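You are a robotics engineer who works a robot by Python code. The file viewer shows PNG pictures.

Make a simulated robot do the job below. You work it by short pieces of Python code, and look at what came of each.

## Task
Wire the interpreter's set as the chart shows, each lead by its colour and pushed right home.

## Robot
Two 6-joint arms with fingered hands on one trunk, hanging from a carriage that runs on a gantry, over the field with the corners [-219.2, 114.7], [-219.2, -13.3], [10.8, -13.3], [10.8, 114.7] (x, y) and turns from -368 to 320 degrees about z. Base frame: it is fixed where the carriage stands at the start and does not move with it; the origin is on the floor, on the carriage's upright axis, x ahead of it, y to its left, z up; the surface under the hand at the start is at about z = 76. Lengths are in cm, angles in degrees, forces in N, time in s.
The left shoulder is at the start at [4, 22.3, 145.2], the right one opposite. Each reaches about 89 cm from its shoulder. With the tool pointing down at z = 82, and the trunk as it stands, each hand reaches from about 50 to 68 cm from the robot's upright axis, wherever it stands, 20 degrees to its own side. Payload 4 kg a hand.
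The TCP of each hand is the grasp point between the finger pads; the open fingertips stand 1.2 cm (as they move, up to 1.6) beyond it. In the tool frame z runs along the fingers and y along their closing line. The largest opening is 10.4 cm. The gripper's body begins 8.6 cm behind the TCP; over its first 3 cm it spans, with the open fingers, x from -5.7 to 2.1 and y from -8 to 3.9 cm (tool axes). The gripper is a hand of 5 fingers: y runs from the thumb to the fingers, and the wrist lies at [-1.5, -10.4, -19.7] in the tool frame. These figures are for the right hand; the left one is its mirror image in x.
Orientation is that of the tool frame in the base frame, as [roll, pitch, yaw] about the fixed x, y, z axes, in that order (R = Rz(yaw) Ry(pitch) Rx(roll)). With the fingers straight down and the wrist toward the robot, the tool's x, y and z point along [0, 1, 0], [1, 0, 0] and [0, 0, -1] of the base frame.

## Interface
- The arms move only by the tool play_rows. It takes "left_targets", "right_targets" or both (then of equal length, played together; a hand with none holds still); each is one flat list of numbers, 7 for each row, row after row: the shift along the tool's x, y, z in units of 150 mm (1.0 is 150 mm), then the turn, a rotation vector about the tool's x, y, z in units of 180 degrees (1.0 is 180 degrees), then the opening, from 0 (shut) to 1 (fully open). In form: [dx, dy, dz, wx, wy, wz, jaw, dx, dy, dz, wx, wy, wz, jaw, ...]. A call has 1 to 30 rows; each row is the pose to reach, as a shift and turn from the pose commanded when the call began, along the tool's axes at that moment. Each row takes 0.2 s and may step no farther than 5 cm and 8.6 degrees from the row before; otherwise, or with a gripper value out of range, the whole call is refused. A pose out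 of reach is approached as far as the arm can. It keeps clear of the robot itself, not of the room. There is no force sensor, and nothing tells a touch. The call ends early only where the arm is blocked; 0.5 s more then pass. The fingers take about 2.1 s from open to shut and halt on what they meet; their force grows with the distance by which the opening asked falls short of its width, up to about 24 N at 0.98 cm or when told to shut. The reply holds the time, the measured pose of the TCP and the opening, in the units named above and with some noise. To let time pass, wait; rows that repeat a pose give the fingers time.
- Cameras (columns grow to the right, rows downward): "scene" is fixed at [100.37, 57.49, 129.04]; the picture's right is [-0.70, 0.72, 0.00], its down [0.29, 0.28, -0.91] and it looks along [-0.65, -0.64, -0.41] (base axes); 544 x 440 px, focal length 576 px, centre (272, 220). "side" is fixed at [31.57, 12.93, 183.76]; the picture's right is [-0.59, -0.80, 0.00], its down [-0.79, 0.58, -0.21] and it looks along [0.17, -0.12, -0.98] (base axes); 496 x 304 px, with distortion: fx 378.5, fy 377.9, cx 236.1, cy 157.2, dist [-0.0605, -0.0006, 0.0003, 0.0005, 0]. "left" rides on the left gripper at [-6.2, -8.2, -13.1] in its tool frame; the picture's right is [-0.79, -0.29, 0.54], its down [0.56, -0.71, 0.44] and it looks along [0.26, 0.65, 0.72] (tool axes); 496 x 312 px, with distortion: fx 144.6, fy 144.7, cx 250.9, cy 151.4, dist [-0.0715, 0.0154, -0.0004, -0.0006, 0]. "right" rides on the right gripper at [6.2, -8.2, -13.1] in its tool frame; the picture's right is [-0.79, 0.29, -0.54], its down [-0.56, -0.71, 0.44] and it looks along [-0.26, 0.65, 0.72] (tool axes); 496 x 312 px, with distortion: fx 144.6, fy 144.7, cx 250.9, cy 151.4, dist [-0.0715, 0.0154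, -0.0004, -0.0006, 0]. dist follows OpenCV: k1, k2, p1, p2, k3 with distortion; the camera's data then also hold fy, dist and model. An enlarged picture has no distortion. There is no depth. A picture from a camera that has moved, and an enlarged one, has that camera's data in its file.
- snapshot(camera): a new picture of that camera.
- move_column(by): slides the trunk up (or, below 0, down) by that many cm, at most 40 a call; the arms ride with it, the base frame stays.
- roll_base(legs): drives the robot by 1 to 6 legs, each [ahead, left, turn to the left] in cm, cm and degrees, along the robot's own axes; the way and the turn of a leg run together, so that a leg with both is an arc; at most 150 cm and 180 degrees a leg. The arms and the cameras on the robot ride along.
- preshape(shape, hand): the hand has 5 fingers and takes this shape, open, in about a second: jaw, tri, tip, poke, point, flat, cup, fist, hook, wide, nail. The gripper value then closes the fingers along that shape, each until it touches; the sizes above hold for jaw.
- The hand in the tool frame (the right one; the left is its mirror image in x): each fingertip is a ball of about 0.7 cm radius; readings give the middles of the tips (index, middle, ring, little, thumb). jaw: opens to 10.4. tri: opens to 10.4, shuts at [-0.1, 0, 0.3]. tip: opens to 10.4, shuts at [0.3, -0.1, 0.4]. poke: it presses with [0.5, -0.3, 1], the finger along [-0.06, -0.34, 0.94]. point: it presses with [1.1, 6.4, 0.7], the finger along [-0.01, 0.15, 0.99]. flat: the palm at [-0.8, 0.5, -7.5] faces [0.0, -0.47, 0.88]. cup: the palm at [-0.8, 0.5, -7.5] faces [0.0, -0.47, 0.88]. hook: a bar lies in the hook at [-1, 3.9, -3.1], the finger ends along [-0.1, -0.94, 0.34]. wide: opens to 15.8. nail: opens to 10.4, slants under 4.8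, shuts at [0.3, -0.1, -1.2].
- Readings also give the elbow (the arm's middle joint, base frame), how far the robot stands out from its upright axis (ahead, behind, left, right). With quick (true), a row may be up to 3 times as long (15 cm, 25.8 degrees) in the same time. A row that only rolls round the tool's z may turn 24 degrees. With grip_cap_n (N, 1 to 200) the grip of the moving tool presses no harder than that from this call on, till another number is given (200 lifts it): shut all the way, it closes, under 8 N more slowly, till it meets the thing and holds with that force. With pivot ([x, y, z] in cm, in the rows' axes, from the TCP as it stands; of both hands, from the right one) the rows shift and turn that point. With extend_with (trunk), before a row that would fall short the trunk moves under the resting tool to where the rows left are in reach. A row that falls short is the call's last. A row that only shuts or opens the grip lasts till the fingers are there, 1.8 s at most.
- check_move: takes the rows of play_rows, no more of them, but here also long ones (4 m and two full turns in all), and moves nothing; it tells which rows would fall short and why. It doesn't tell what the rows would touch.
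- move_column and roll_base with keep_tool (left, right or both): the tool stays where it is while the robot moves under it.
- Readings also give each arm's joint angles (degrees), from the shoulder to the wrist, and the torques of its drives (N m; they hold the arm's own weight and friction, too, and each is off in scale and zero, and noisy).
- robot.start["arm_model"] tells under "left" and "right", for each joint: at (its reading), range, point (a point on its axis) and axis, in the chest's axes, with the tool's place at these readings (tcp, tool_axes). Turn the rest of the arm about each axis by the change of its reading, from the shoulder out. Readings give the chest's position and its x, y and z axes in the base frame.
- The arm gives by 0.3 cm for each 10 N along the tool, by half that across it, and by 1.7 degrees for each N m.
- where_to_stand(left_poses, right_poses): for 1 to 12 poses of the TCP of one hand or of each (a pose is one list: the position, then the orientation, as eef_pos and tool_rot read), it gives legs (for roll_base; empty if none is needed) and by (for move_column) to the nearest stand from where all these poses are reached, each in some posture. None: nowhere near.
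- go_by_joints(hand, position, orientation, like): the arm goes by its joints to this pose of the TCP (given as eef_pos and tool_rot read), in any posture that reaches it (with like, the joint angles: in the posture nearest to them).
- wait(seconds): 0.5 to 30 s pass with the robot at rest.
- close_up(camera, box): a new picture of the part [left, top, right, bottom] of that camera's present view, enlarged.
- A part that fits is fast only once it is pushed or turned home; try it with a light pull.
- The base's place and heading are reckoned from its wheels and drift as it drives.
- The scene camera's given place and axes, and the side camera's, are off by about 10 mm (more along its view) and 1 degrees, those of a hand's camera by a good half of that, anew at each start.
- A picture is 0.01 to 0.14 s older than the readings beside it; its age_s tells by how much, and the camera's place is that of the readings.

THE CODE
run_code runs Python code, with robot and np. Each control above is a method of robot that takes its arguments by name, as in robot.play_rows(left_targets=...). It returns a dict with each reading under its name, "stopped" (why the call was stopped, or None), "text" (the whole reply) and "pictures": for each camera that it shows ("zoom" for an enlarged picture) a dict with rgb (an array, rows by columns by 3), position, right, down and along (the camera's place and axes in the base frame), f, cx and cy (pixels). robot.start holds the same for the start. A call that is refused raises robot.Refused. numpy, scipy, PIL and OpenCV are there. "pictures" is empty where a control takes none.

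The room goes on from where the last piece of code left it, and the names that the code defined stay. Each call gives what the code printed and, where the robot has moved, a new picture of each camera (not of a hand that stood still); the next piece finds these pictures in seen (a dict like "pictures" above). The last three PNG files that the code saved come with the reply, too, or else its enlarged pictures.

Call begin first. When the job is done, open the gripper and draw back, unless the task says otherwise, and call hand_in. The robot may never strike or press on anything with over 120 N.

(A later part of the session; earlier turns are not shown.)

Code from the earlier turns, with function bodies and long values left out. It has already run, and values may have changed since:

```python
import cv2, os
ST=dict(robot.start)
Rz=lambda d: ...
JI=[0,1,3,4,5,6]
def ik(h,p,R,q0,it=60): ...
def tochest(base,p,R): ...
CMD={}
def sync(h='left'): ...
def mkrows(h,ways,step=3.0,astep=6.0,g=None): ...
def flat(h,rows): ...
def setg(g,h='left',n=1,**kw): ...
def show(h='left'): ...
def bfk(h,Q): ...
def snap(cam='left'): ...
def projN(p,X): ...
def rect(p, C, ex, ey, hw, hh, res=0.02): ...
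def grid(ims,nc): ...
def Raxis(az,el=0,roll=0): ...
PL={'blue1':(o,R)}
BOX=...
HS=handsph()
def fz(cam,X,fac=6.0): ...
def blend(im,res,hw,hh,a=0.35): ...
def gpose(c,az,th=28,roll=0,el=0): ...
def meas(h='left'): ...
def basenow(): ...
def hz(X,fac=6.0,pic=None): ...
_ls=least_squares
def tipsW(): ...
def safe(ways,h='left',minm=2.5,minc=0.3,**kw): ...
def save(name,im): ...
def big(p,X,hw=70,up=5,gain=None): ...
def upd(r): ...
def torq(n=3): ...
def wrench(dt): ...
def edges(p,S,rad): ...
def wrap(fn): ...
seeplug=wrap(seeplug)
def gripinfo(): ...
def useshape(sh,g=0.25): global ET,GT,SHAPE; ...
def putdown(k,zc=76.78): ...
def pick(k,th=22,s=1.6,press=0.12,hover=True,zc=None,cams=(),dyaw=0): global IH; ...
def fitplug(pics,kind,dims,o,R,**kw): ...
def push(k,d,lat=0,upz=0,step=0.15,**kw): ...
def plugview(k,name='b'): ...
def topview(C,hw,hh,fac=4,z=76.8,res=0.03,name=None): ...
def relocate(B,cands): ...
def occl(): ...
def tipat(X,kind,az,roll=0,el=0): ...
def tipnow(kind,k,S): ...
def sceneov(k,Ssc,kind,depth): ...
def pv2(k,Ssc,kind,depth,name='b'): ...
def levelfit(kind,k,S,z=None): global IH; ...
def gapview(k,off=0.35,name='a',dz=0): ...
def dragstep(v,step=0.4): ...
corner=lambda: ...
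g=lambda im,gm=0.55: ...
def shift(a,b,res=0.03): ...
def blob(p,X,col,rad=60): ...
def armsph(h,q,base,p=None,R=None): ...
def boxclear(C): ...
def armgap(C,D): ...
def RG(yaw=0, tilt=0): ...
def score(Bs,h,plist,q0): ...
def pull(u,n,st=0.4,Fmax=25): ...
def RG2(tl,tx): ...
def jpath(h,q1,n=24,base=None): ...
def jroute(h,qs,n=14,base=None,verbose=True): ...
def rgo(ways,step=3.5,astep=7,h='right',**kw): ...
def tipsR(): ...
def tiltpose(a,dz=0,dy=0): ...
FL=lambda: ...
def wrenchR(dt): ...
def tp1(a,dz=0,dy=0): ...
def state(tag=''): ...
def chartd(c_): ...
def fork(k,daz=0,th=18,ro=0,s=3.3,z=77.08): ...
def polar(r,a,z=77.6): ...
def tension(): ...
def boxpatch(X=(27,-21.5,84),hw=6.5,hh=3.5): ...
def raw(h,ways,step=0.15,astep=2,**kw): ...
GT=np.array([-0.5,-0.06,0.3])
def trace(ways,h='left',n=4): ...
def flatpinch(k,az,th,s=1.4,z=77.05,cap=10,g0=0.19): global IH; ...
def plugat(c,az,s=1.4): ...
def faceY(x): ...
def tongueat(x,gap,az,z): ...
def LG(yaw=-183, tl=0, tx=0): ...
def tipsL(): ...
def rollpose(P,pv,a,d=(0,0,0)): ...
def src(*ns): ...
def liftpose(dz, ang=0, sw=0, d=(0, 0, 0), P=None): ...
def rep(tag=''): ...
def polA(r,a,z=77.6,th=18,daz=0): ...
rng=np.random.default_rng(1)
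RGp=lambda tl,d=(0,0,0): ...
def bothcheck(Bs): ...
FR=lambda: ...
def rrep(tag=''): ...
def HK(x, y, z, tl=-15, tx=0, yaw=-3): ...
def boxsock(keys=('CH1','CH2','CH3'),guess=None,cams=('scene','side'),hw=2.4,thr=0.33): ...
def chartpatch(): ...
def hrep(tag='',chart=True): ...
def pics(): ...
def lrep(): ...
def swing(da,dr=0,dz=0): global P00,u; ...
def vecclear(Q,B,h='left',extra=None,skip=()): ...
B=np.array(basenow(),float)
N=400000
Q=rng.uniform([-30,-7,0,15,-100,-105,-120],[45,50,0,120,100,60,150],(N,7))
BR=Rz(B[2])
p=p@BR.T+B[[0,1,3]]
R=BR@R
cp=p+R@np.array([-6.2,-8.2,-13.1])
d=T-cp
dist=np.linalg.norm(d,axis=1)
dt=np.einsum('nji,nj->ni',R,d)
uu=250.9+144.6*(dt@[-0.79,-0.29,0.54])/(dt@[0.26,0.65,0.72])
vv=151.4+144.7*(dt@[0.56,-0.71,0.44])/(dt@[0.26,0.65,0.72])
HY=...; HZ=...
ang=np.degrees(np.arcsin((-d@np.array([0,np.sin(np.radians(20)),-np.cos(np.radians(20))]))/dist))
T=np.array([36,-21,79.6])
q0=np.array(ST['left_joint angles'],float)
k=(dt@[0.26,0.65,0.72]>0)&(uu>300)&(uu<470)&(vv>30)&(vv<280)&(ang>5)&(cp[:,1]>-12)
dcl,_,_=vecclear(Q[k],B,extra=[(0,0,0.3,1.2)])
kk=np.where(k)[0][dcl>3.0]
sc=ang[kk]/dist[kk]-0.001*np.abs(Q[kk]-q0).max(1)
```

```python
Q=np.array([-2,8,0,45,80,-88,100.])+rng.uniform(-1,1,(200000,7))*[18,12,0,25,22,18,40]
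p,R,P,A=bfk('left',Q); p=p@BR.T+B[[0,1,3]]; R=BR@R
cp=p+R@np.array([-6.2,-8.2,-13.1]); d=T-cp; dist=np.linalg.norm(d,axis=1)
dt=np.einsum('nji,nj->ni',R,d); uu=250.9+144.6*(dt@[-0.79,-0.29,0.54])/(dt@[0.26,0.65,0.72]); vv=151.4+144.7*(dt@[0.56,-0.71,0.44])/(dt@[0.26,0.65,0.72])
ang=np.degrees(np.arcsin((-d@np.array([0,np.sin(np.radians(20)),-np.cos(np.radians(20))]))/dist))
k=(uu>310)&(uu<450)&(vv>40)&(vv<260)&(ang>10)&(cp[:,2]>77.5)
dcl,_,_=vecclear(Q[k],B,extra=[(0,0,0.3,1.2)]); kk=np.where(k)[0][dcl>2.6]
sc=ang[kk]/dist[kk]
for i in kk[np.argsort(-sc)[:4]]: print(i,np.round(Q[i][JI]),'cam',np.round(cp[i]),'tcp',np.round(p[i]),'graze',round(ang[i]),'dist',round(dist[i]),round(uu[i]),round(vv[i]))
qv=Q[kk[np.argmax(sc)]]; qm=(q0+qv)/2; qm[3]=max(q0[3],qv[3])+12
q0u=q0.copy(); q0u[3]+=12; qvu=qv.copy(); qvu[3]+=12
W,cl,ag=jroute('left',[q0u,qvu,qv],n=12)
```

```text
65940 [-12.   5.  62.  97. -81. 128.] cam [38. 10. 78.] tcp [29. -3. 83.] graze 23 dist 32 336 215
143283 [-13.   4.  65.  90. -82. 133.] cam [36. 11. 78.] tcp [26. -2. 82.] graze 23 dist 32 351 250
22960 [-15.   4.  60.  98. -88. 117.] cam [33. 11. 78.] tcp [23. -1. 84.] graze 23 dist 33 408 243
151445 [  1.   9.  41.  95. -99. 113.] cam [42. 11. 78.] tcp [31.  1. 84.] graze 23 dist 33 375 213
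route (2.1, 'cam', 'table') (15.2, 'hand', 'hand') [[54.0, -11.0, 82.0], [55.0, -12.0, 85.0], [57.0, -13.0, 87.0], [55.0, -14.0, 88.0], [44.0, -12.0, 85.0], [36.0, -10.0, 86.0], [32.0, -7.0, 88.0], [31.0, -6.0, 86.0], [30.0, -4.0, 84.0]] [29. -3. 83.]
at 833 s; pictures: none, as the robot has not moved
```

```python
q0u=q0.copy(); q0u[3]+=16; qvu=qv.copy(); qvu[3]+=18; qv2=qv.copy(); qv2[3]+=1.5
W,cl,ag=jroute('left',[q0u,qvu,qv2],n=12)
rgo(W,h='left',step=3,astep=7); pic=snap(); show()
pu=hz(T,6,pic); save('a',cv2.resize(g(pu['rgb'],0.6),None,fx=2,fy=2,interpolation=cv2.INTER_CUBIC)); save('b',big(pu,T,hw=90,up=5,gain=0.5)['rgb']); save('c',fz('scene',[36,-19,79],6)['rgb']); hrep()
```

```text
route (2.1, 'cam', 'table') (13.4, 'hand', 'hand') [[54.0, -11.0, 82.0], [56.0, -12.0, 86.0], [58.0, -14.0, 90.0], [56.0, -14.0, 91.0], [45.0, -14.0, 88.0], [38.0, -11.0, 90.0], [34.0, -8.0, 91.0], [32.0, -7.0, 88.0], [31.0, -5.0, 86.0]] [30. -4. 84.]
left [29.87 -3.86 83.73] [-11.6, 5.1, 0.0, 64.1, 97.2, -80.2, 128.0]
left pos [29.76 -3.94 83.73] rpy [-73.9, -74.2, 169.5] dcmd [ 0.04 -0.16  0.16] gap 2.15 q [-11.6, 5.1, 0.0, 64.1, 97.2, -80.2, 128.0] chest [  5.89   9.4  -41.84 146.69]
 lag [-0.21  2.02 -0.33] F [ -1. -29.   3.] idx [-20.24  86.3 ] mid [-19.98  86.32] tool y [3.46, 3.73, 3.06] chart [0. 0.] L [-13.   7.  12.]
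at 847 s; pictures: scene, left, side, a.png, b.png, c.png
```

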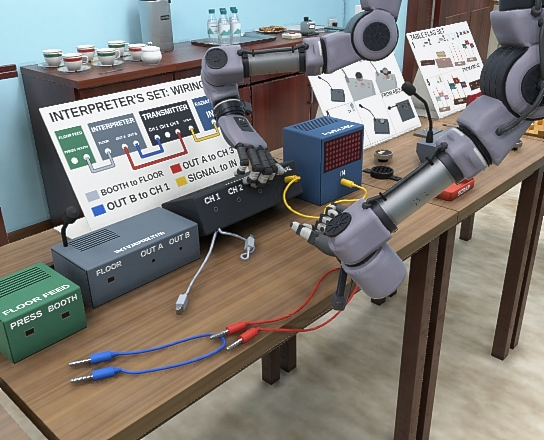

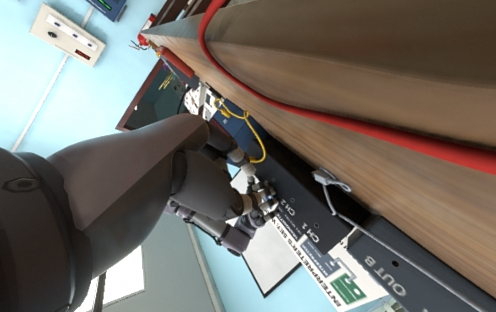

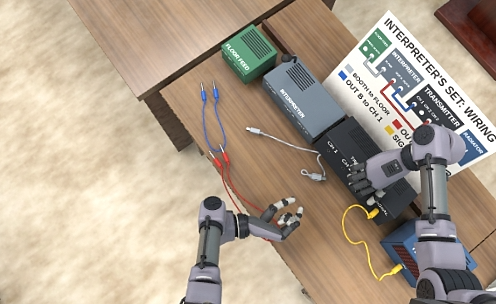

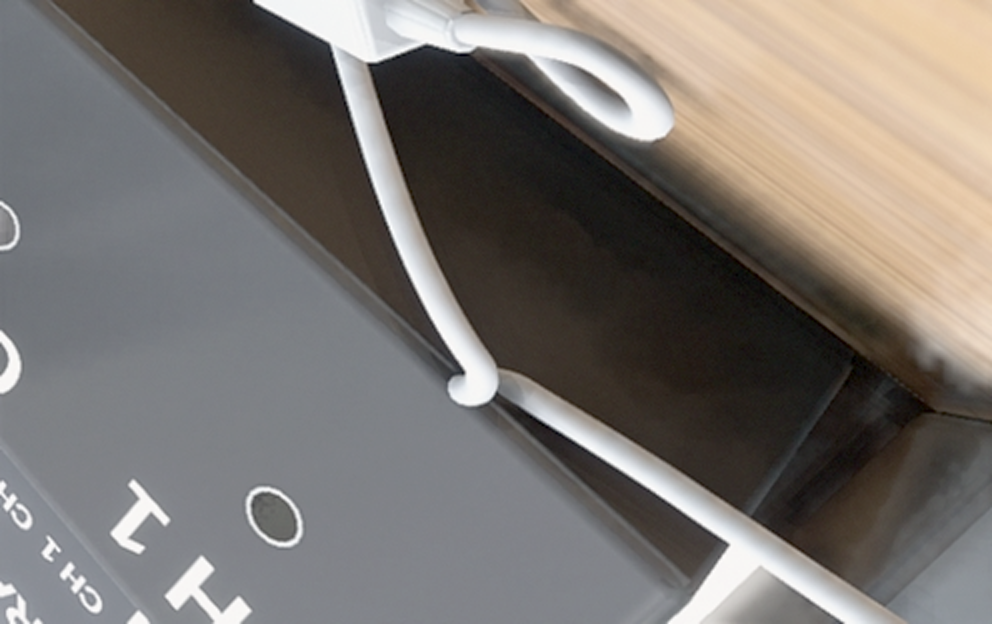

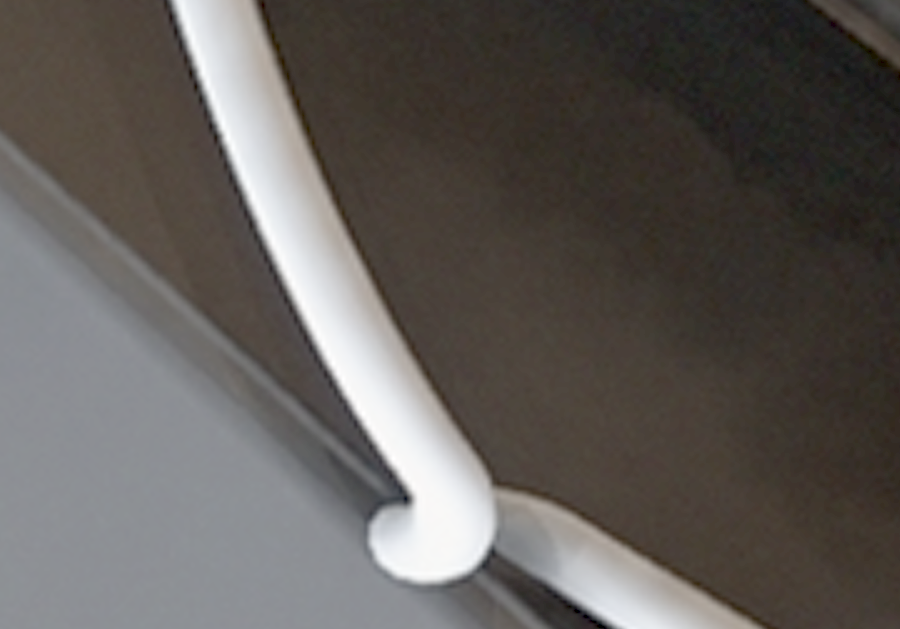

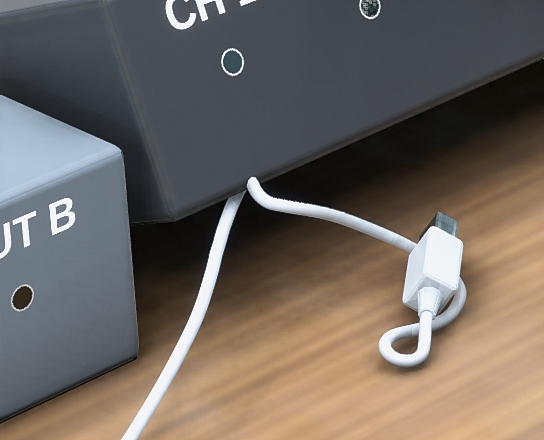

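```python
p,R=CMD['left']; cpos=p+R@np.array([-6.2,-8.2,-13.1]); print(cpos)
D=Rz(-18); P2=(np.array([36,-20,0])+D@(p-np.array([36,-20,0]))+[0,2.5,0.3],D@R)
em,Qt=trace([P2])
if em<0.2:
    safe([P2],minc=1.5); pic=snap(); pu2=hz(T,6,pic); print(pu2['position'])
    save('a',cv2.resize(g(pu2['rgb'],0.6),None,fx=2,fy=2,interpolation=cv2.INTER_CUBIC)); save('b',big(pu2,T+[0.5,1,0.5],hw=70,up=6,gain=0.7)['rgb'])
```

```text
[38.1   9.75 78.66]
err 0.01 min [  -7.    8.   43.   89. -100.  123.] max [  5.  11.  59.  96. -87. 128.] step 9 (2.5, 'cam', 'table')
sim: margin 15.3 err 0.01 q [   5.   11.   43.   89. -100.  123.] clear (2.5, 'cam', 'table')
[47.41 10.39 78.99]
at 848 s; pictures: scene, left, side, a.png, b.png
```

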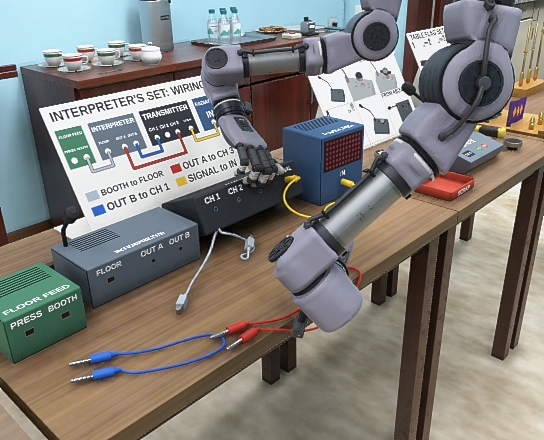

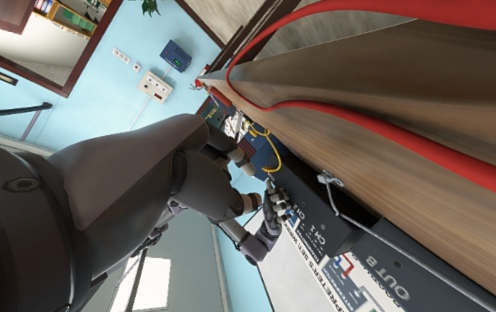

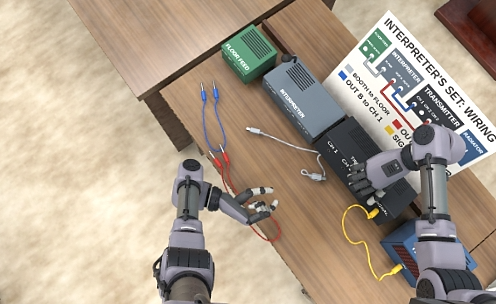

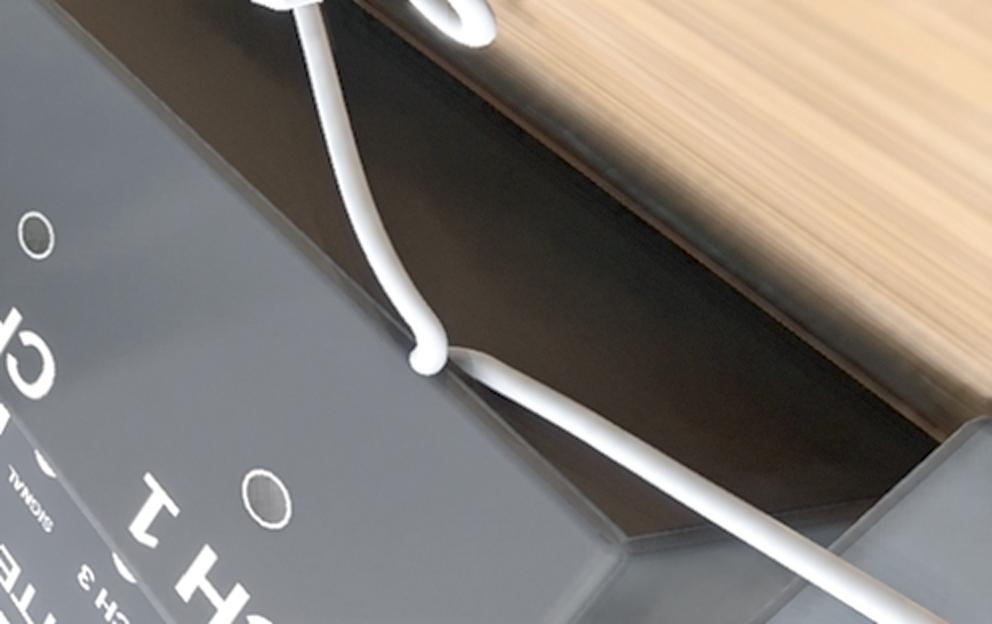

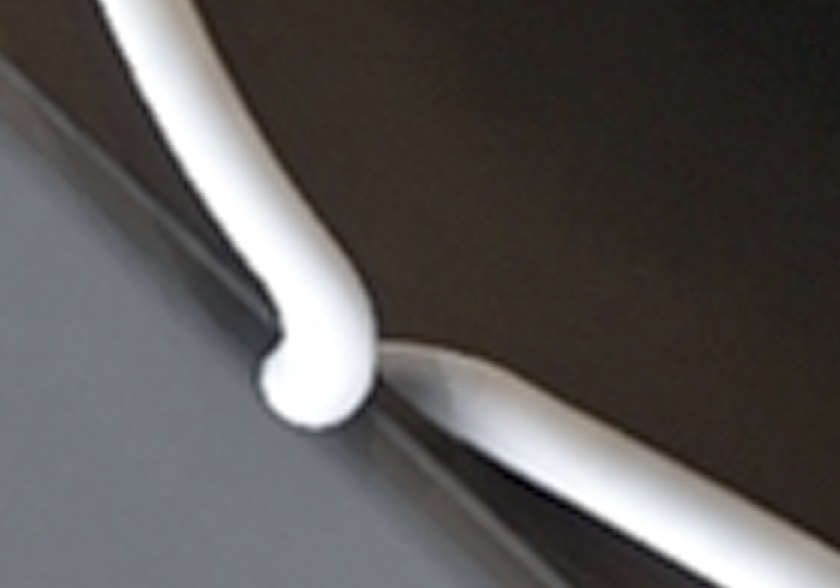

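```python
def tri2(obs,X0):
    r=_ls(lambda Y:np.ravel([projN(p,Y)-np.array(uv) for p,uv in obs]),np.array(X0,float)); return np.round(r.x,2),np.round(r.fun,1)
print('E',tri2([(pu,(231,194)),(pu2,(212,180))],T)); print('exit',tri2([(pu,(250,190)),(pu2,(226,178))],T)); print('CH1',tri2([(pu,(137.3,258.5)),(pu2,(133.7,249.5))],T))
A0=np.array([36.7,-19.5])
PRh=meas('right'); qr=np.array(ST['right_joint angles'],float)
Bs=rng.uniform([-35,-12.5,-70,125],[10.5,30,5,151],(12000,4))
sr,Qr=score(Bs,'right',[PRh,HK(26,-17.5,82,-17)],qr); k=sr>3; print(k.sum()); Bk=Bs[k]; srk=sr[k]; Qrk=Qr[0][k]
for name,pl in [('to60',[polA(19,33,77.1),polA(20,60),polA(25,60)]),('to75',[polA(19,33,77.1),polA(20,55),polA(20,75),polA(25,75)]),('to90',[polA(19,33,77.1),polA(20,55),polA(20,75),polA(20,90),polA(25,90)]),('only90',[polA(20,70),polA(20,90),polA(25,90)])]:
  for q0_ in ([10,10,0,70,20,-50,0],[0,10,0,70,-30,-50,90]):
    sl,Ql=score(Bk,'left',pl,q0_); s=np.minimum(srk,sl); i=np.argmax(s); print(name,np.round(Bk[i]),round(s[i],1),'r',np.round(Qrk[i][JI]),'l',np.round(Ql[0][i][JI]),np.round(Ql[-1][i][JI]))
```

```text
E (array([ 36.75, -19.13,  80.77]), array([-1.3,  1.3,  1.4, -1.4]))
exit (array([ 37.01, -19.02,  80.35]), array([-2.5,  2.6,  2.8, -2.8]))
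CH1 (array([ 36.14, -20.46,  84.43]), array([-1.3,  1.1,  1.5, -1.2]))
3294
to60 [  7.  15. -55. 151.] 5.7 r [  27.  -10.   40.   26.  -89. -150.] l [  8.   1.  50.  21. -23.   2.] [-14.   0.  63. -35. -16.  77.]
to60 [  7.  15. -55. 151.] 5.7 r [  27.  -10.   40.   26.  -89. -150.] l [  8.   1.  50.  21. -23.   2.] [-14.   0.  63. -35. -16.  77.]
to75 [ -3.  15. -47. 146.] 3.2 r [  33.  -11.   40.   29.  -88. -140.] l [ 30.   4.  27.  37. -27. -19.] [-11.  -2.  72. -32. -29.  75.]
to75 [ -3.  15. -47. 146.] 3.2 r [  33.  -11.   40.   29.  -88. -140.] l [ 30.   4.  27.  37. -27. -19.] [-11.  -2.  72. -32. -29.  75.]
to90 [  8.   0. -33. 151.] 0.0 r [ -10.   -7.   89.   33.  -89. -132.] l [  8.  -2.  53.  34. -34. -28.] [-31.  -5.  67. -90. -15. 134.]
to90 [  8.   0. -33. 151.] 0.0 r [ -10.   -7.   89.   33.  -89. -132.] l [  8.  -2.  53.  34. -34. -28.] [-31.  -5.  67. -90. -15. 134.]
only90 [-16.   2. -26. 149.] 4.0 r [  25.  -10.   48.   33.  -77. -125.] l [ 27.  -1.  24.   8. -15.  19.] [  3.  -1.  53. -29. -22.  69.]
only90 [-16.   2. -26. 149.] 4.0 r [  25.  -10.   48.   33.  -77. -125.] l [ 27.  -1.  24.   8. -15.  19.] [  3.  -1.  53. -29. -22.  69.]
at 848 s; pictures: none, as the robot has not moved
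```

```python
def polB(r,a,z=77.8,th=18,daz=0,ro=0): return gpose([A0[0]+r*np.cos(np.radians(a)),A0[1]+r*np.sin(np.radians(a)),z],a-180+daz,th,ro)
B=np.array(basenow(),float); Bn=np.vstack([B,Bk])
res=[]
for a in (75,88):
  for th in (15,28,40):
    for daz in (0,-15):
      for ro in (-15,0,15):
        pl=[polB(20,a-20,th=th,daz=daz/2,ro=ro),polB(20,a,th=th,daz=daz,ro=ro),polB(25,a,th=th,daz=daz,ro=ro)]
        sl,Ql=score(Bn[:1200],'left',pl,[0,5,0,65,-10,-40,50]); s=np.minimum(np.r_[9,srk][:1200],sl); i=np.argmax(s)
        res.append((a,th,daz,ro,round(sl[0],1),np.round(Ql[1][0][JI]).astype(int).tolist(),np.round(Bn[i]).astype(int).tolist(),round(s[i],1),np.round(Ql[1][i][JI]).astype(int).tolist()))
for r_ in res: print(*r_)
```

```text
75 15 0 -15 -4.0 [-14, -10, 81, -24, -47, 55] [-7, 3, -29, 149] 4.8 [6, -5, 57, -9, -42, 40]
75 15 0 0 -4.5 [-20, -10, 75, -52, -26, 79] [-14, 5, -28, 145] 4.5 [10, -5, 56, -18, -30, 44]
75 15 0 15 -0.9 [-22, -8, 66, -112, -21, 143] [-9, 9, -32, 147] 7.2 [1, -1, 46, -111, -11, 142]
75 15 -15 -15 -1.9 [-13, -10, 82, -14, -47, 35] [-18, 19, -39, 132] 6.3 [26, -3, 64, -3, -68, 30]
75 15 -15 0 -2.7 [-20, -10, 80, -26, -25, 43] [-23, 12, -29, 131] 6.7 [25, -3, 65, 1, -54, 19]
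75 15 -15 15 -3.6 [-23, -10, 73, -37, -1, 54] [-22, 10, -28, 136] 6.8 [16, -3, 62, 6, -27, 12]
75 28 0 -15 0.8 [-17, -9, 83, -6, -41, 52] [-2, 5, -33, 151] 7.5 [-1, -2, 62, 8, -36, 38]
75 28 0 0 -1.0 [-21, -10, 77, -29, -17, 68] [-18, 19, -39, 132] 6.2 [13, -4, 76, -6, -49, 49]
75 28 0 15 -4.6 [-23, -10, 78, 14, 1, 19] [10, -7, -12, 150] 8.1 [-22, -2, 79, 70, -17, -45]
75 28 -15 -15 4.0 [-15, -6, 84, 6, -46, 31] [-10, 10, -33, 142] 9.0 [11, -1, 66, 15, -56, 23]
75 28 -15 0 2.7 [-20, -7, 84, 7, -25, 26] [-22, 16, -31, 127] 9.7 [25, 0, 71, 15, -59, 22]
75 28 -15 15 2.9 [-23, -7, 81, 27, -6, 2] [3, -5, -11, 150] 9.9 [-6, 1, 66, 70, -31, -50]
75 40 0 -15 5.3 [-18, -5, 84, 13, -34, 47] [-8, 10, -33, 142] 9.2 [3, -1, 74, 19, -48, 39]
75 40 0 0 2.8 [-22, -7, 80, 9, -14, 42] [10, -7, -12, 150] 9.8 [-17, 0, 77, 53, -33, -14]
75 40 0 15 0.1 [-23, -5, 82, 63, 0, -16] [10, -9, -1, 149] 10.0 [-11, 1, 67, 83, -35, -53]
75 40 -15 -15 9.5 [-15, 0, 83, 26, -43, 27] [-3, 6, -28, 139] 10.0 [-1, 0, 86, 27, -63, 21]
75 40 -15 0 9.1 [-20, -1, 84, 37, -26, 11] [-3, 6, -28, 139] 10.0 [-8, 1, 89, 35, -48, 10]
75 40 -15 15 8.1 [-21, 3, 82, 81, -14, -35] [-8, 8, -26, 140] 10.0 [1, 2, 74, 56, -34, -16]
88 15 0 -15 -9.9 [-20, -10, 83, -37, -46, 72] [-14, 5, -28, 145] 2.8 [9, -7, 62, -17, -50, 55]
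88 15 0 0 -9.1 [-25, -10, 74, -72, -31, 104] [-7, 3, -29, 149] 1.0 [-8, -9, 60, -52, -24, 86]
88 15 0 15 -5.2 [-25, -10, 64, -113, -34, 147] [-16, -1, -13, 146] 3.2 [6, -6, 42, -112, -9, 135]
88 15 -15 -15 -8.0 [-20, -10, 84, -27, -44, 52] [-14, 5, -28, 145] 4.5 [10, -5, 62, -8, -50, 35]
88 15 -15 0 -7.0 [-25, -10, 77, -58, -23, 80] [-14, 5, -28, 145] 3.2 [2, -7, 66, -17, -32, 40]
88 15 -15 15 0.6 [-27, -9, 68, -122, -21, 150] [-3, -12, 0, 151] 4.7 [-6, -5, 65, 50, -18, -43]
88 28 0 -15 -5.8 [-24, -10, 84, -23, -35, 72] [-22, 10, -28, 136] 5.3 [18, -5, 66, -2, -58, 53]
88 28 0 0 -3.4 [-27, -10, 73, -76, -17, 122] [-14, 5, -28, 145] 4.2 [-1, -6, 65, -16, -26, 60]
88 28 0 15 -2.7 [-29, -10, 88, 98, 20, -60] [-2, 5, -33, 151] 6.8 [-16, -3, 72, 103, 13, -59]
88 28 -15 -15 -2.8 [-22, -10, 87, -8, -39, 48] [-23, 12, -29, 131] 6.7 [23, -2, 71, 7, -69, 37]
88 28 -15 0 -3.9 [-26, -10, 79, -32, -14, 66] [-18, -2, -14, 141] 6.7 [11, -3, 66, 19, -42, 10]
88 28 -15 15 -4.0 [-28, -10, 83, 27, 2, 1] [10, -7, -12, 150] 9.5 [-27, 0, 82, 79, -18, -54]
88 40 0 -15 -2.4 [-26, -10, 84, -8, -25, 68] [-3, -6, -10, 148] 6.8 [-4, -3, 72, 25, -43, 23]
88 40 0 0 -8.5 [-28, -3, 70, -119, -6, 172] [-16, -2, -15, 142] 6.8 [5, -3, 68, 24, -32, 24]
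88 40 0 15 -3.1 [-28, -10, 82, 60, 13, -15] [10, -9, -1, 149] 10.0 [-21, 0, 74, 95, -24, -59]
88 40 -15 -15 2.1 [-24, -8, 87, 12, -33, 42] [-22, 16, -31, 127] 9.9 [20, 0, 78, 18, -70, 44]
88 40 -15 0 0.0 [-27, -10, 84, 14, -13, 32] [10, -7, -12, 150] 9.8 [-22, 0, 81, 56, -33, -19]
88 40 -15 15 -0.7 [-28, -2, 85, 102, -2, -54] [10, -9, -1, 149] 10.0 [-16, 3, 71, 86, -37, -56]
at 848 s; pictures: none, as the robot has not moved
```

```python
qn=np.array(ST['left_joint angles'],float); qnu=qn.copy(); qnu[3]+=25
Ph=gpose([56,-6,86],-143,18); qh,e=ik('left',*tochest(basenow(),*Ph),np.array([6,-4,0,70,14,-45,0.])); qhu=qh.copy(); qhu[3]+=8
W,cl,ag=jroute('left',[qnu,qhu,qh],n=12)
if cl[0]>1.8:
    rgo(W,h='left',step=3,astep=7); snap(); show(); hrep()
    p_=fz('scene',[42,-5,76.4],2.0); save('a',blend(rect(p_,[42,-5,76.4],[1,0,0],[0,-1,0],20,14,0.04),0.04,20,14,0.25))
    save('b',topview((42,-5),20,14,fac=2,z=76.4,res=0.04))
```

```text
route (2.4, 'cam', 'table') (18.6, 'hand', 'hand') [[36.0, -1.0, 85.0], [38.0, -4.0, 88.0], [40.0, -6.0, 91.0], [41.0, -8.0, 93.0], [45.0, -10.0, 90.0], [52.0, -9.0, 89.0], [58.0, -8.0, 92.0], [58.0, -7.0, 90.0], [57.0, -6.0, 88.0]] [56. -6. 86.]
left [56.39 -5.73 86.45] [1.4, 1.2, 0.0, 84.7, 17.1, -52.0, 3.1]
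left pos [56.5  -5.73 86.45] rpy [-176.0, 17.4, 52.1] dcmd [ 0.17 -0.05  0.19] gap 2.15 q [1.4, 1.2, 0.0, 84.7, 17.1, -52.0, 3.1] chest [  5.89   9.4  -41.84 146.69]
 lag [-0.2   2.02 -0.32] F [ -2. -29.   3.] idx [-20.24  86.3 ] mid [-19.98  86.34] tool y [3.46, 3.73, 3.06] chart [0. 0.] L [-9.  0.  8.]
at 861 s; pictures: scene, left, side, a.png, b.png
```

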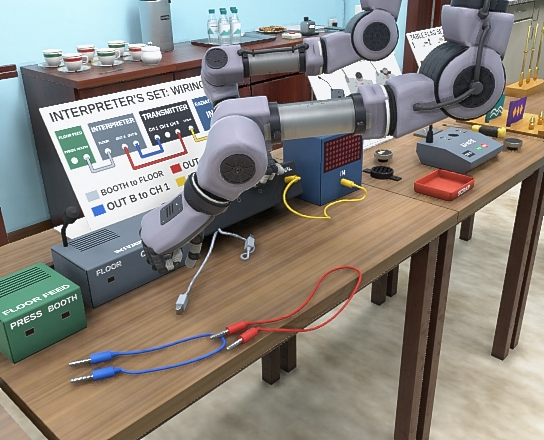

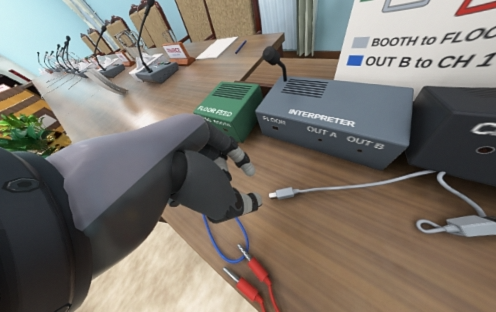

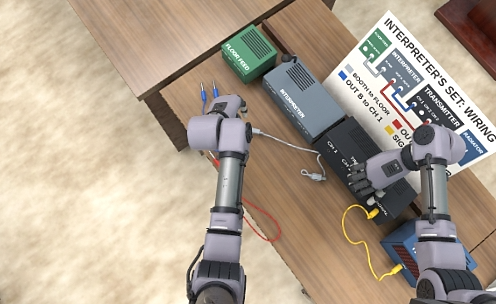

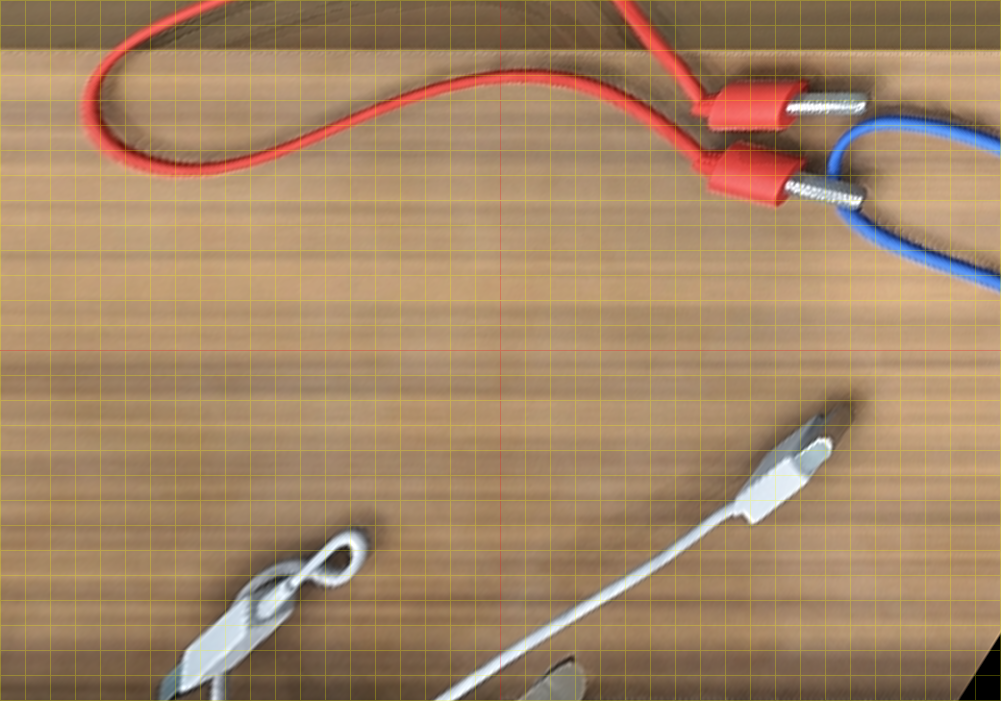

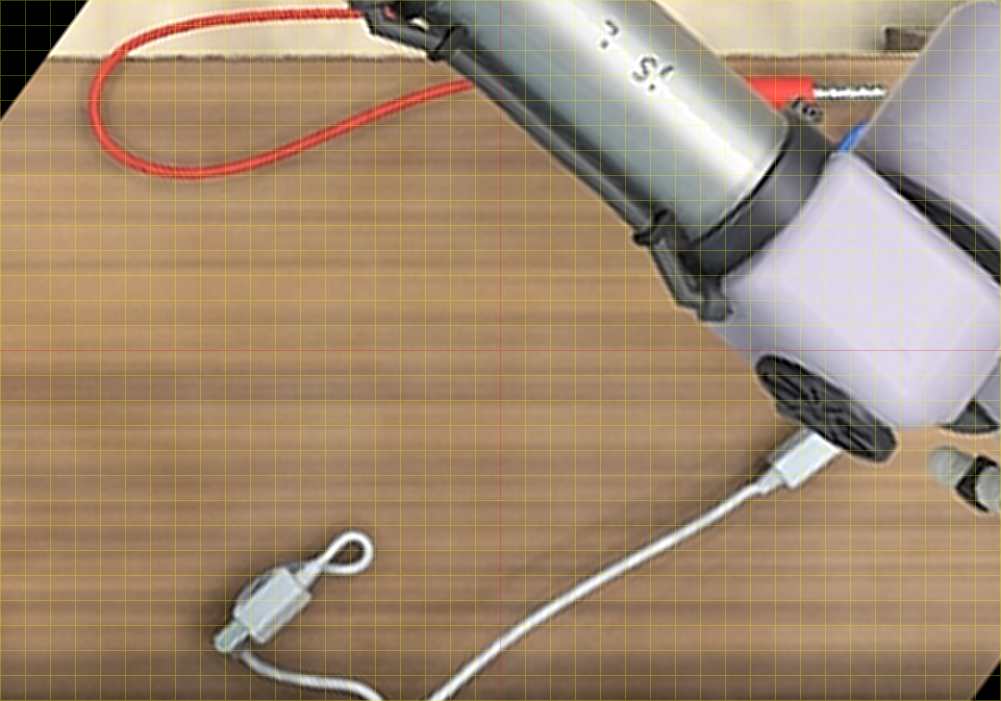

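```python
PL['grey1']=(np.array([55.6,-8.1,76.95]),Raxis(40))
ims=seeplug('grey1',['scene'],sp=(.6,.6,.1),sr=(1,1,8)); save('a',np.hstack([cv2.resize(i,(400,400)) for i in ims]))
sync('left'); print(np.round(CMD['left'][0],2))
```

```text
fit score 62 [71, 16] | grey1 [55.3  -8.15 76.88] (38.3, -1.3) moved [-0.3  -0.05 -0.07]
[56.5  -5.73 86.45]
at 861 s; pictures: a.png
```

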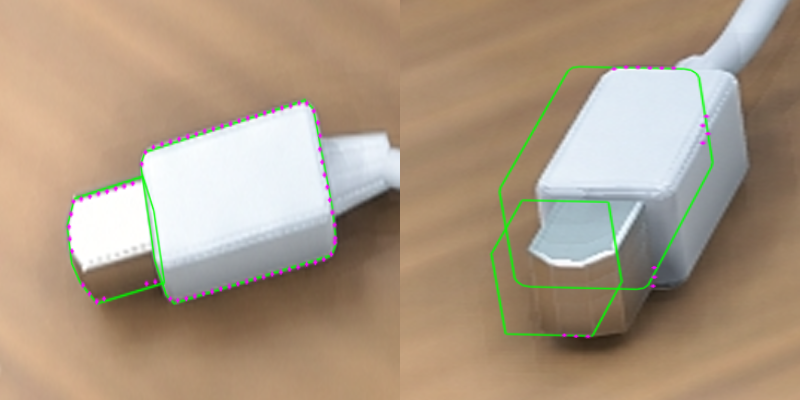

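```python
c1,az1=fork('grey1'); snap(); T0=torq(1); P00=meas()[0].copy()
p,R=CMD['left']; raw('left',[(p+[0,0,0.5],R)],step=0.25)
A0=np.array([36.8,-20.0]); a0=np.degrees(np.arctan2(*(c1[:2]-A0)[::-1])); r0=np.linalg.norm(c1[:2]-A0); print('a0,r0',a0,r0)
u=np.array([np.cos(np.radians(a0)),np.sin(np.radians(a0)),0])
for i in range(6):
    p,R=CMD['left']; raw('left',[(p+u*0.35,R)],step=0.2); F,td=lrep()
    if F@u>6: break
X=tipsW().mean(0); print('r',np.linalg.norm(X[:2]-A0),X); save('b',np.hstack([cv2.resize(hz(X,5)['rgb'],(700,440)),fz('scene',X,6)['rgb']]))
```

```text
sim: margin 4.8 err 0.0 q [  5.  -5.  66.  12. -37.   2.] clear (4.7, 'hand', 'table')
sim: margin 4.8 err 0.0 q [  5.  -5.  66.  12. -37.   2.] clear (4.7, 'hand', 'table')
sim: margin 5.2 err 0.0 q [  8.  -5.  59.  14. -33.   0.] clear (2.5, 'hand', 'table')
fork 0.71 1.9904270898478065
a0,r0 31.642309313819336 18.69165334378593
went 0.25 lag -0.16 F [2. 4. 1.] td 1.71 R mid [ 25.8  -19.99  86.33]
went 0.57 lag -0.19 F [ 7.  4. -3.] td 1.85 R mid [ 25.8  -19.99  86.33]
r 19.223187965142262 [53.07 -9.76 77.65]
at 870 s; pictures: scene, left, side, b.png
```

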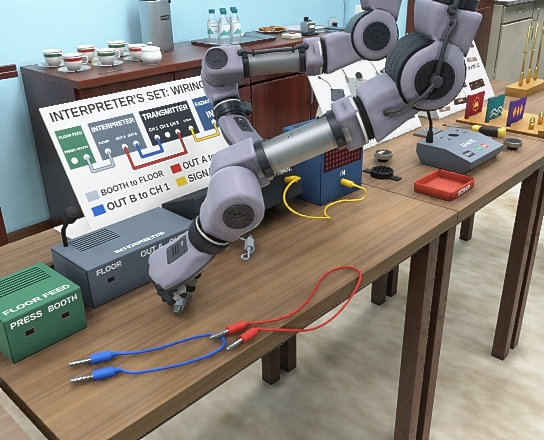

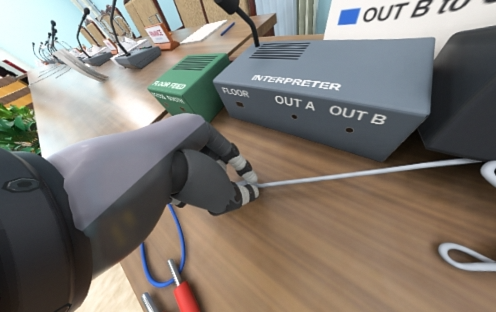

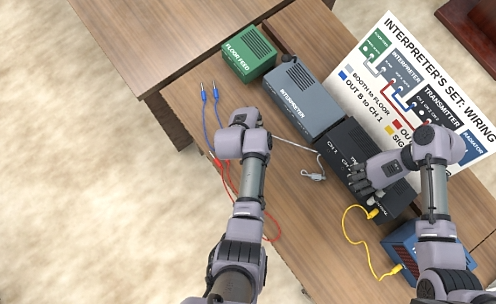

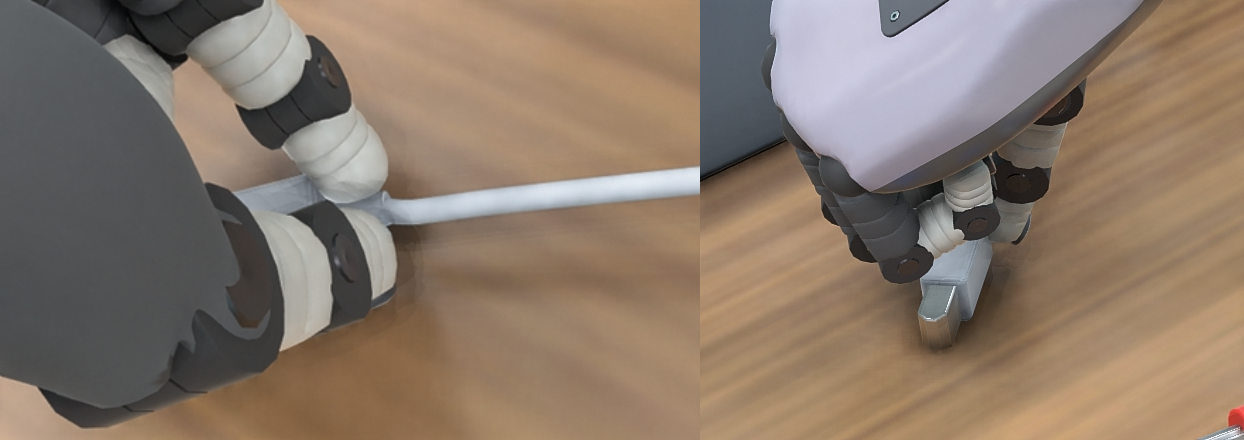

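```python
gp=lambda P:P[0]+P[1]@GT
rc=np.linalg.norm(gp(CMD['left'])[:2]-A0)+0.15; zc_=gp(CMD['left'])[2]; print(rc,zc_)
steps=[(40,78.0,20,2,0),(48,78.3,24,-3,-3),(56,78.4,28,-8,-6),(64,78.3,32,-12,-9),(72,77.9,36,-16,-12),(80,77.7,38,-20,-14)]
trace([polB(rc,a,z,th,daz,ro) for a,z,th,daz,ro in steps]+[polB(rc+3,80,77.7,38,-20,-14)])
for a,z,th,daz,ro in steps:
    P=polB(rc,a,z,th,daz,ro); rows=mkrows('left',[P],1,3); t=robot.check_move(left_targets=flat('left',rows))['text']
    if not t.startswith('every row is in reach'): print(t); break
    raw('left',[P],step=0.8,astep=3); cur=(a,z,th,daz,ro); u=np.array([np.cos(np.radians(a)),np.sin(np.radians(a)),0]); snap()
    lag=(gp(meas())-gp(CMD['left']))@u; td=np.linalg.norm(np.diff(tipsW(),axis=0)); print(a,'r',round(np.linalg.norm(gp(meas())[:2]-A0),2),'lag',round(lag,2),'td',round(td,2),np.round(ST['left_joint angles']))
    rc+=np.clip(lag+0.35,-0.4,0.4)*0.8
    if td<0.5 or td>2.3: break
X=tipsW().mean(0); save('b',np.hstack([cv2.resize(hz(X,5)['rgb'],(700,440)),fz('scene',X,6)['rgb']])); save('a',fz('scene',[36,-19,79],6)['rgb'])
```

```text
19.541653343785935 77.58
err 0.0 min [-19.  -4.  68.  15. -43.   4.] max [  2.   0.  86.  25. -35.  27.] step 5 (0.2, 'hand', 'table')
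40 r 19.25 lag -0.29 td 1.77 [  2.  -4.   0.  67.  14. -35.   4.]
48 r 19.33 lag -0.26 td 1.63 [ -2.  -3.   0.  73.  17. -39.   8.]
56 r 19.41 lag -0.26 td 1.58 [ -5.  -2.   0.  77.  19. -42.  13.]
64 r 19.43 lag -0.3 td 1.58 [ -9.  -2.   0.  81.  20. -43.  18.]
72 r 19.43 lag -0.35 td 0.89 [-12.  -2.   0.  82.  23. -43.  22.]
80 r 19.32 lag -0.45 td 0.81 [-16.  -4.   0.  85.  21. -41.  27.]
at 878 s; pictures: scene, left, side, b.png, a.png
```

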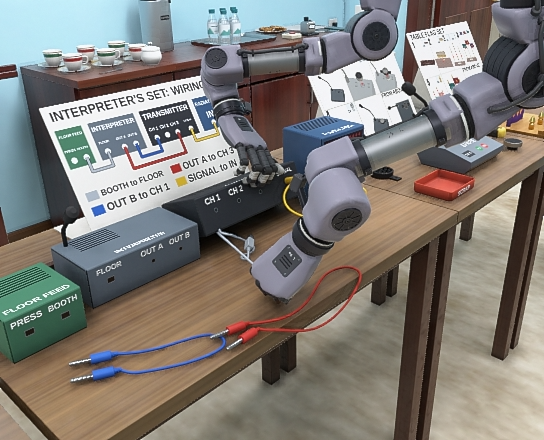

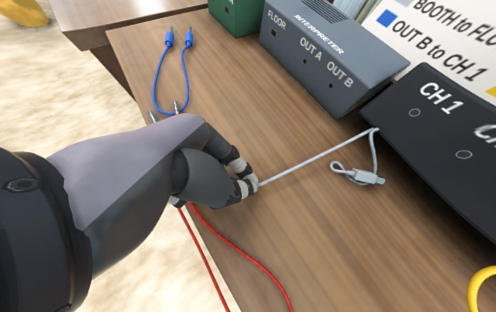

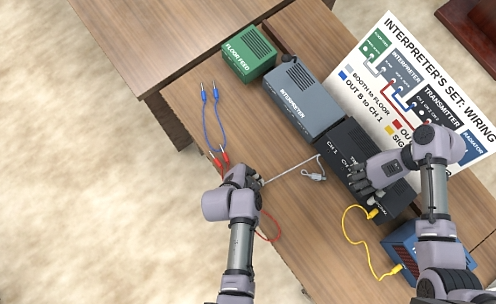

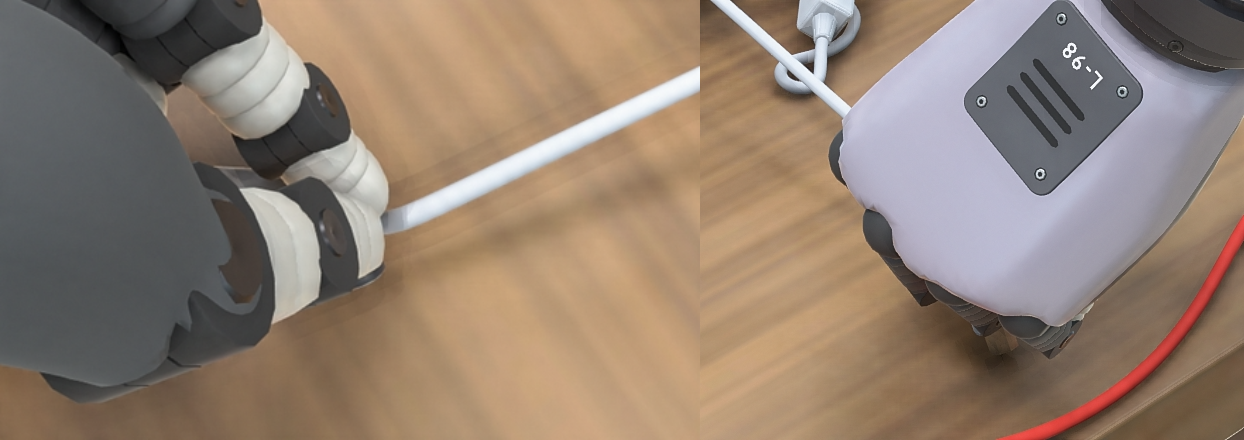

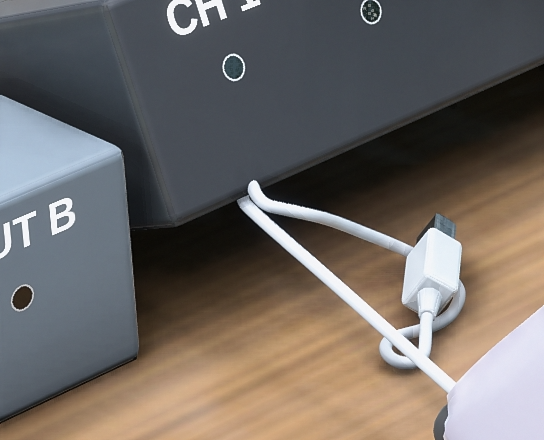

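```python
HY-=0.9; HZ-=0.15; raw('right',[HK(26,HY,HZ,-17,0,0)],step=0.3); hrep()
setg(0.0,n=1,grip_cap_n=12)
ims=[fz('scene',[36,-19,79],6)['rgb'][20:300,100:460]]; Ta=torq(1)
def prep():
    snap(); lag=(gp(meas())-gp(CMD['left']))@u; td=np.linalg.norm(np.diff(tipsW(),axis=0)); F=wrench(np.array(ST['left_joint torques'])-Ta)[0]
    r_=np.linalg.norm(gp(meas())[:2]-A0); print('r',round(r_,2),'lag',round(lag,2),'dF',np.round(F),'td',round(td,2),'R mid',np.round(tipsR()[1],2),np.round(FR())); return lag,F
lag0,_=prep(); lp=lag0
for i in range(6):
    rc+=0.4; raw('left',[polB(rc,*cur)],step=0.2); lag,F=prep(); ims.append(fz('scene',[36,-19,79],6)['rgb'][20:300,100:460])
    if F@u>28 or lag>lp+0.15: break
    lp=lag
save('a',grid(ims,4))
```

```text
lag [ 0.03  2.56 -0.1 ] F [ -2. -44.  -3.] idx [-20.3  86.3] mid [-20.25  86.4 ] tool y [3.78, 3.83, 3.38] chart [0. 0.] L [-10.  23.  11.]
r 19.62 lag -0.16 dF [0. 0. 0.] td 0.66 R mid [ 26.07 -20.16  86.36] [ -0. -43.  -4.]
r 19.72 lag -0.37 dF [-0.  4.  2.] td 0.57 R mid [ 25.85 -20.36  86.29] [ -1. -44.  -5.]
r 19.99 lag -0.51 dF [1. 8. 2.] td 0.75 R mid [ 25.76 -20.29  86.18] [ -2. -45.  -5.]
r 20.19 lag -0.7 dF [ 4. 12.  1.] td 0.81 R mid [ 25.76 -20.28  86.18] [ -2. -46.  -5.]
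r 20.46 lag -0.84 dF [ 4. 19.  4.] td 0.81 R mid [ 25.76 -20.29  86.21] [ -2. -47.  -5.]
r 20.56 lag -1.14 dF [ 3. 23.  4.] td 0.81 R mid [ 25.76 -20.29  86.21] [ -2. -49.  -5.]
r 20.66 lag -1.44 dF [ 7. 30.  0.] td 0.81 R mid [ 25.76 -20.3   86.21] [ -3. -50.  -5.]
at 885 s; pictures: scene, left, side, a.png
```

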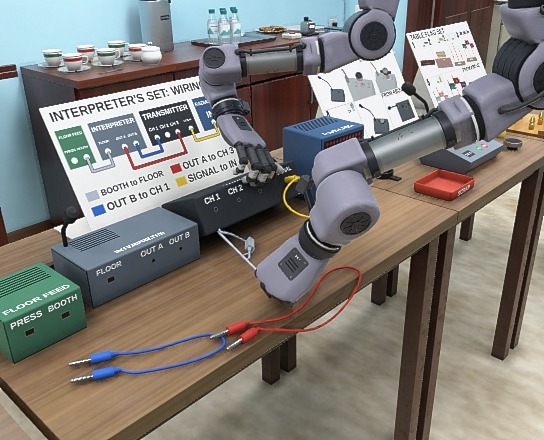

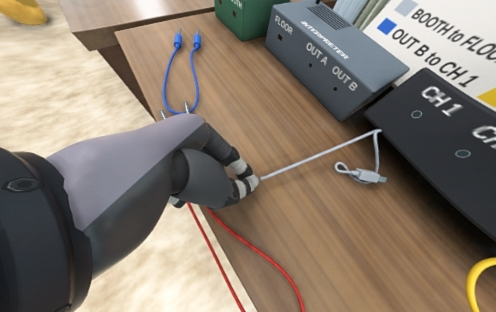

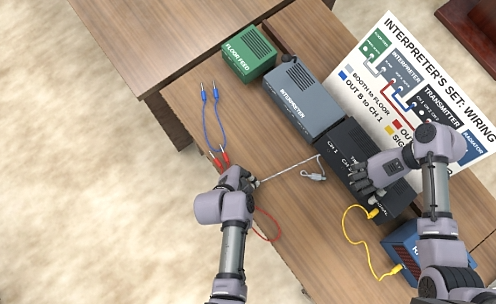

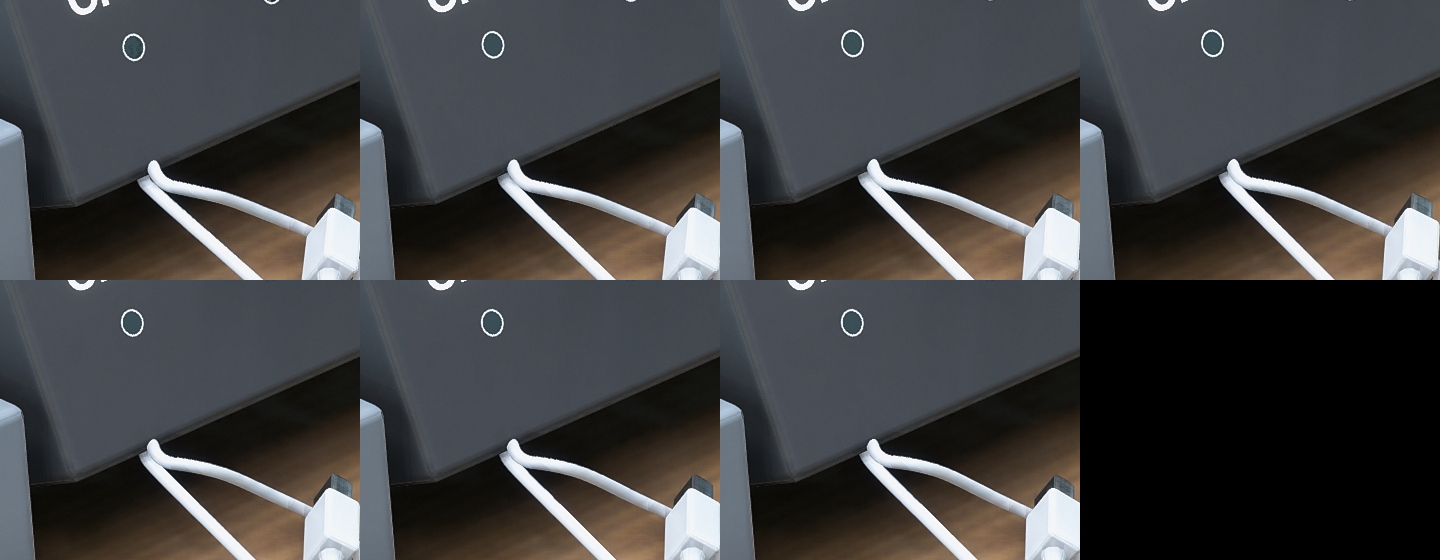

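```python
ims=[fz('scene',[36,-19,79],6)['rgb'][100:260,180:360]]
for rep_ in range(2):
    for a,daz in ((86,-26),(68,-10),(80,-20)):
        cur=(a,77.7,38,daz,-14); u=np.array([np.cos(np.radians(a)),np.sin(np.radians(a)),0]); raw('left',[polB(rc,*cur)],step=1.0,astep=3); lag,F=prep(); ims.append(fz('scene',[36,-19,79],6)['rgb'][100:260,180:360])
        if lag>-0.7: break
    if lag>-0.7: break
if lag<-0.7:
    rc-=2.0; raw('left',[polB(rc,*cur)],step=0.4); prep(); ims.append(fz('scene',[36,-19,79],6)['rgb'][100:260,180:360])
save('a',cv2.resize(grid(ims,4),None,fx=2,fy=2,interpolation=cv2.INTER_CUBIC))
```

```text
r 22.58 lag 0.49 dF [-4. -8.  7.] td 0.97 R mid [ 26.   -20.27  86.61] [ -1. -46. -10.]
at 886 s; pictures: scene, left, side, a.png
```

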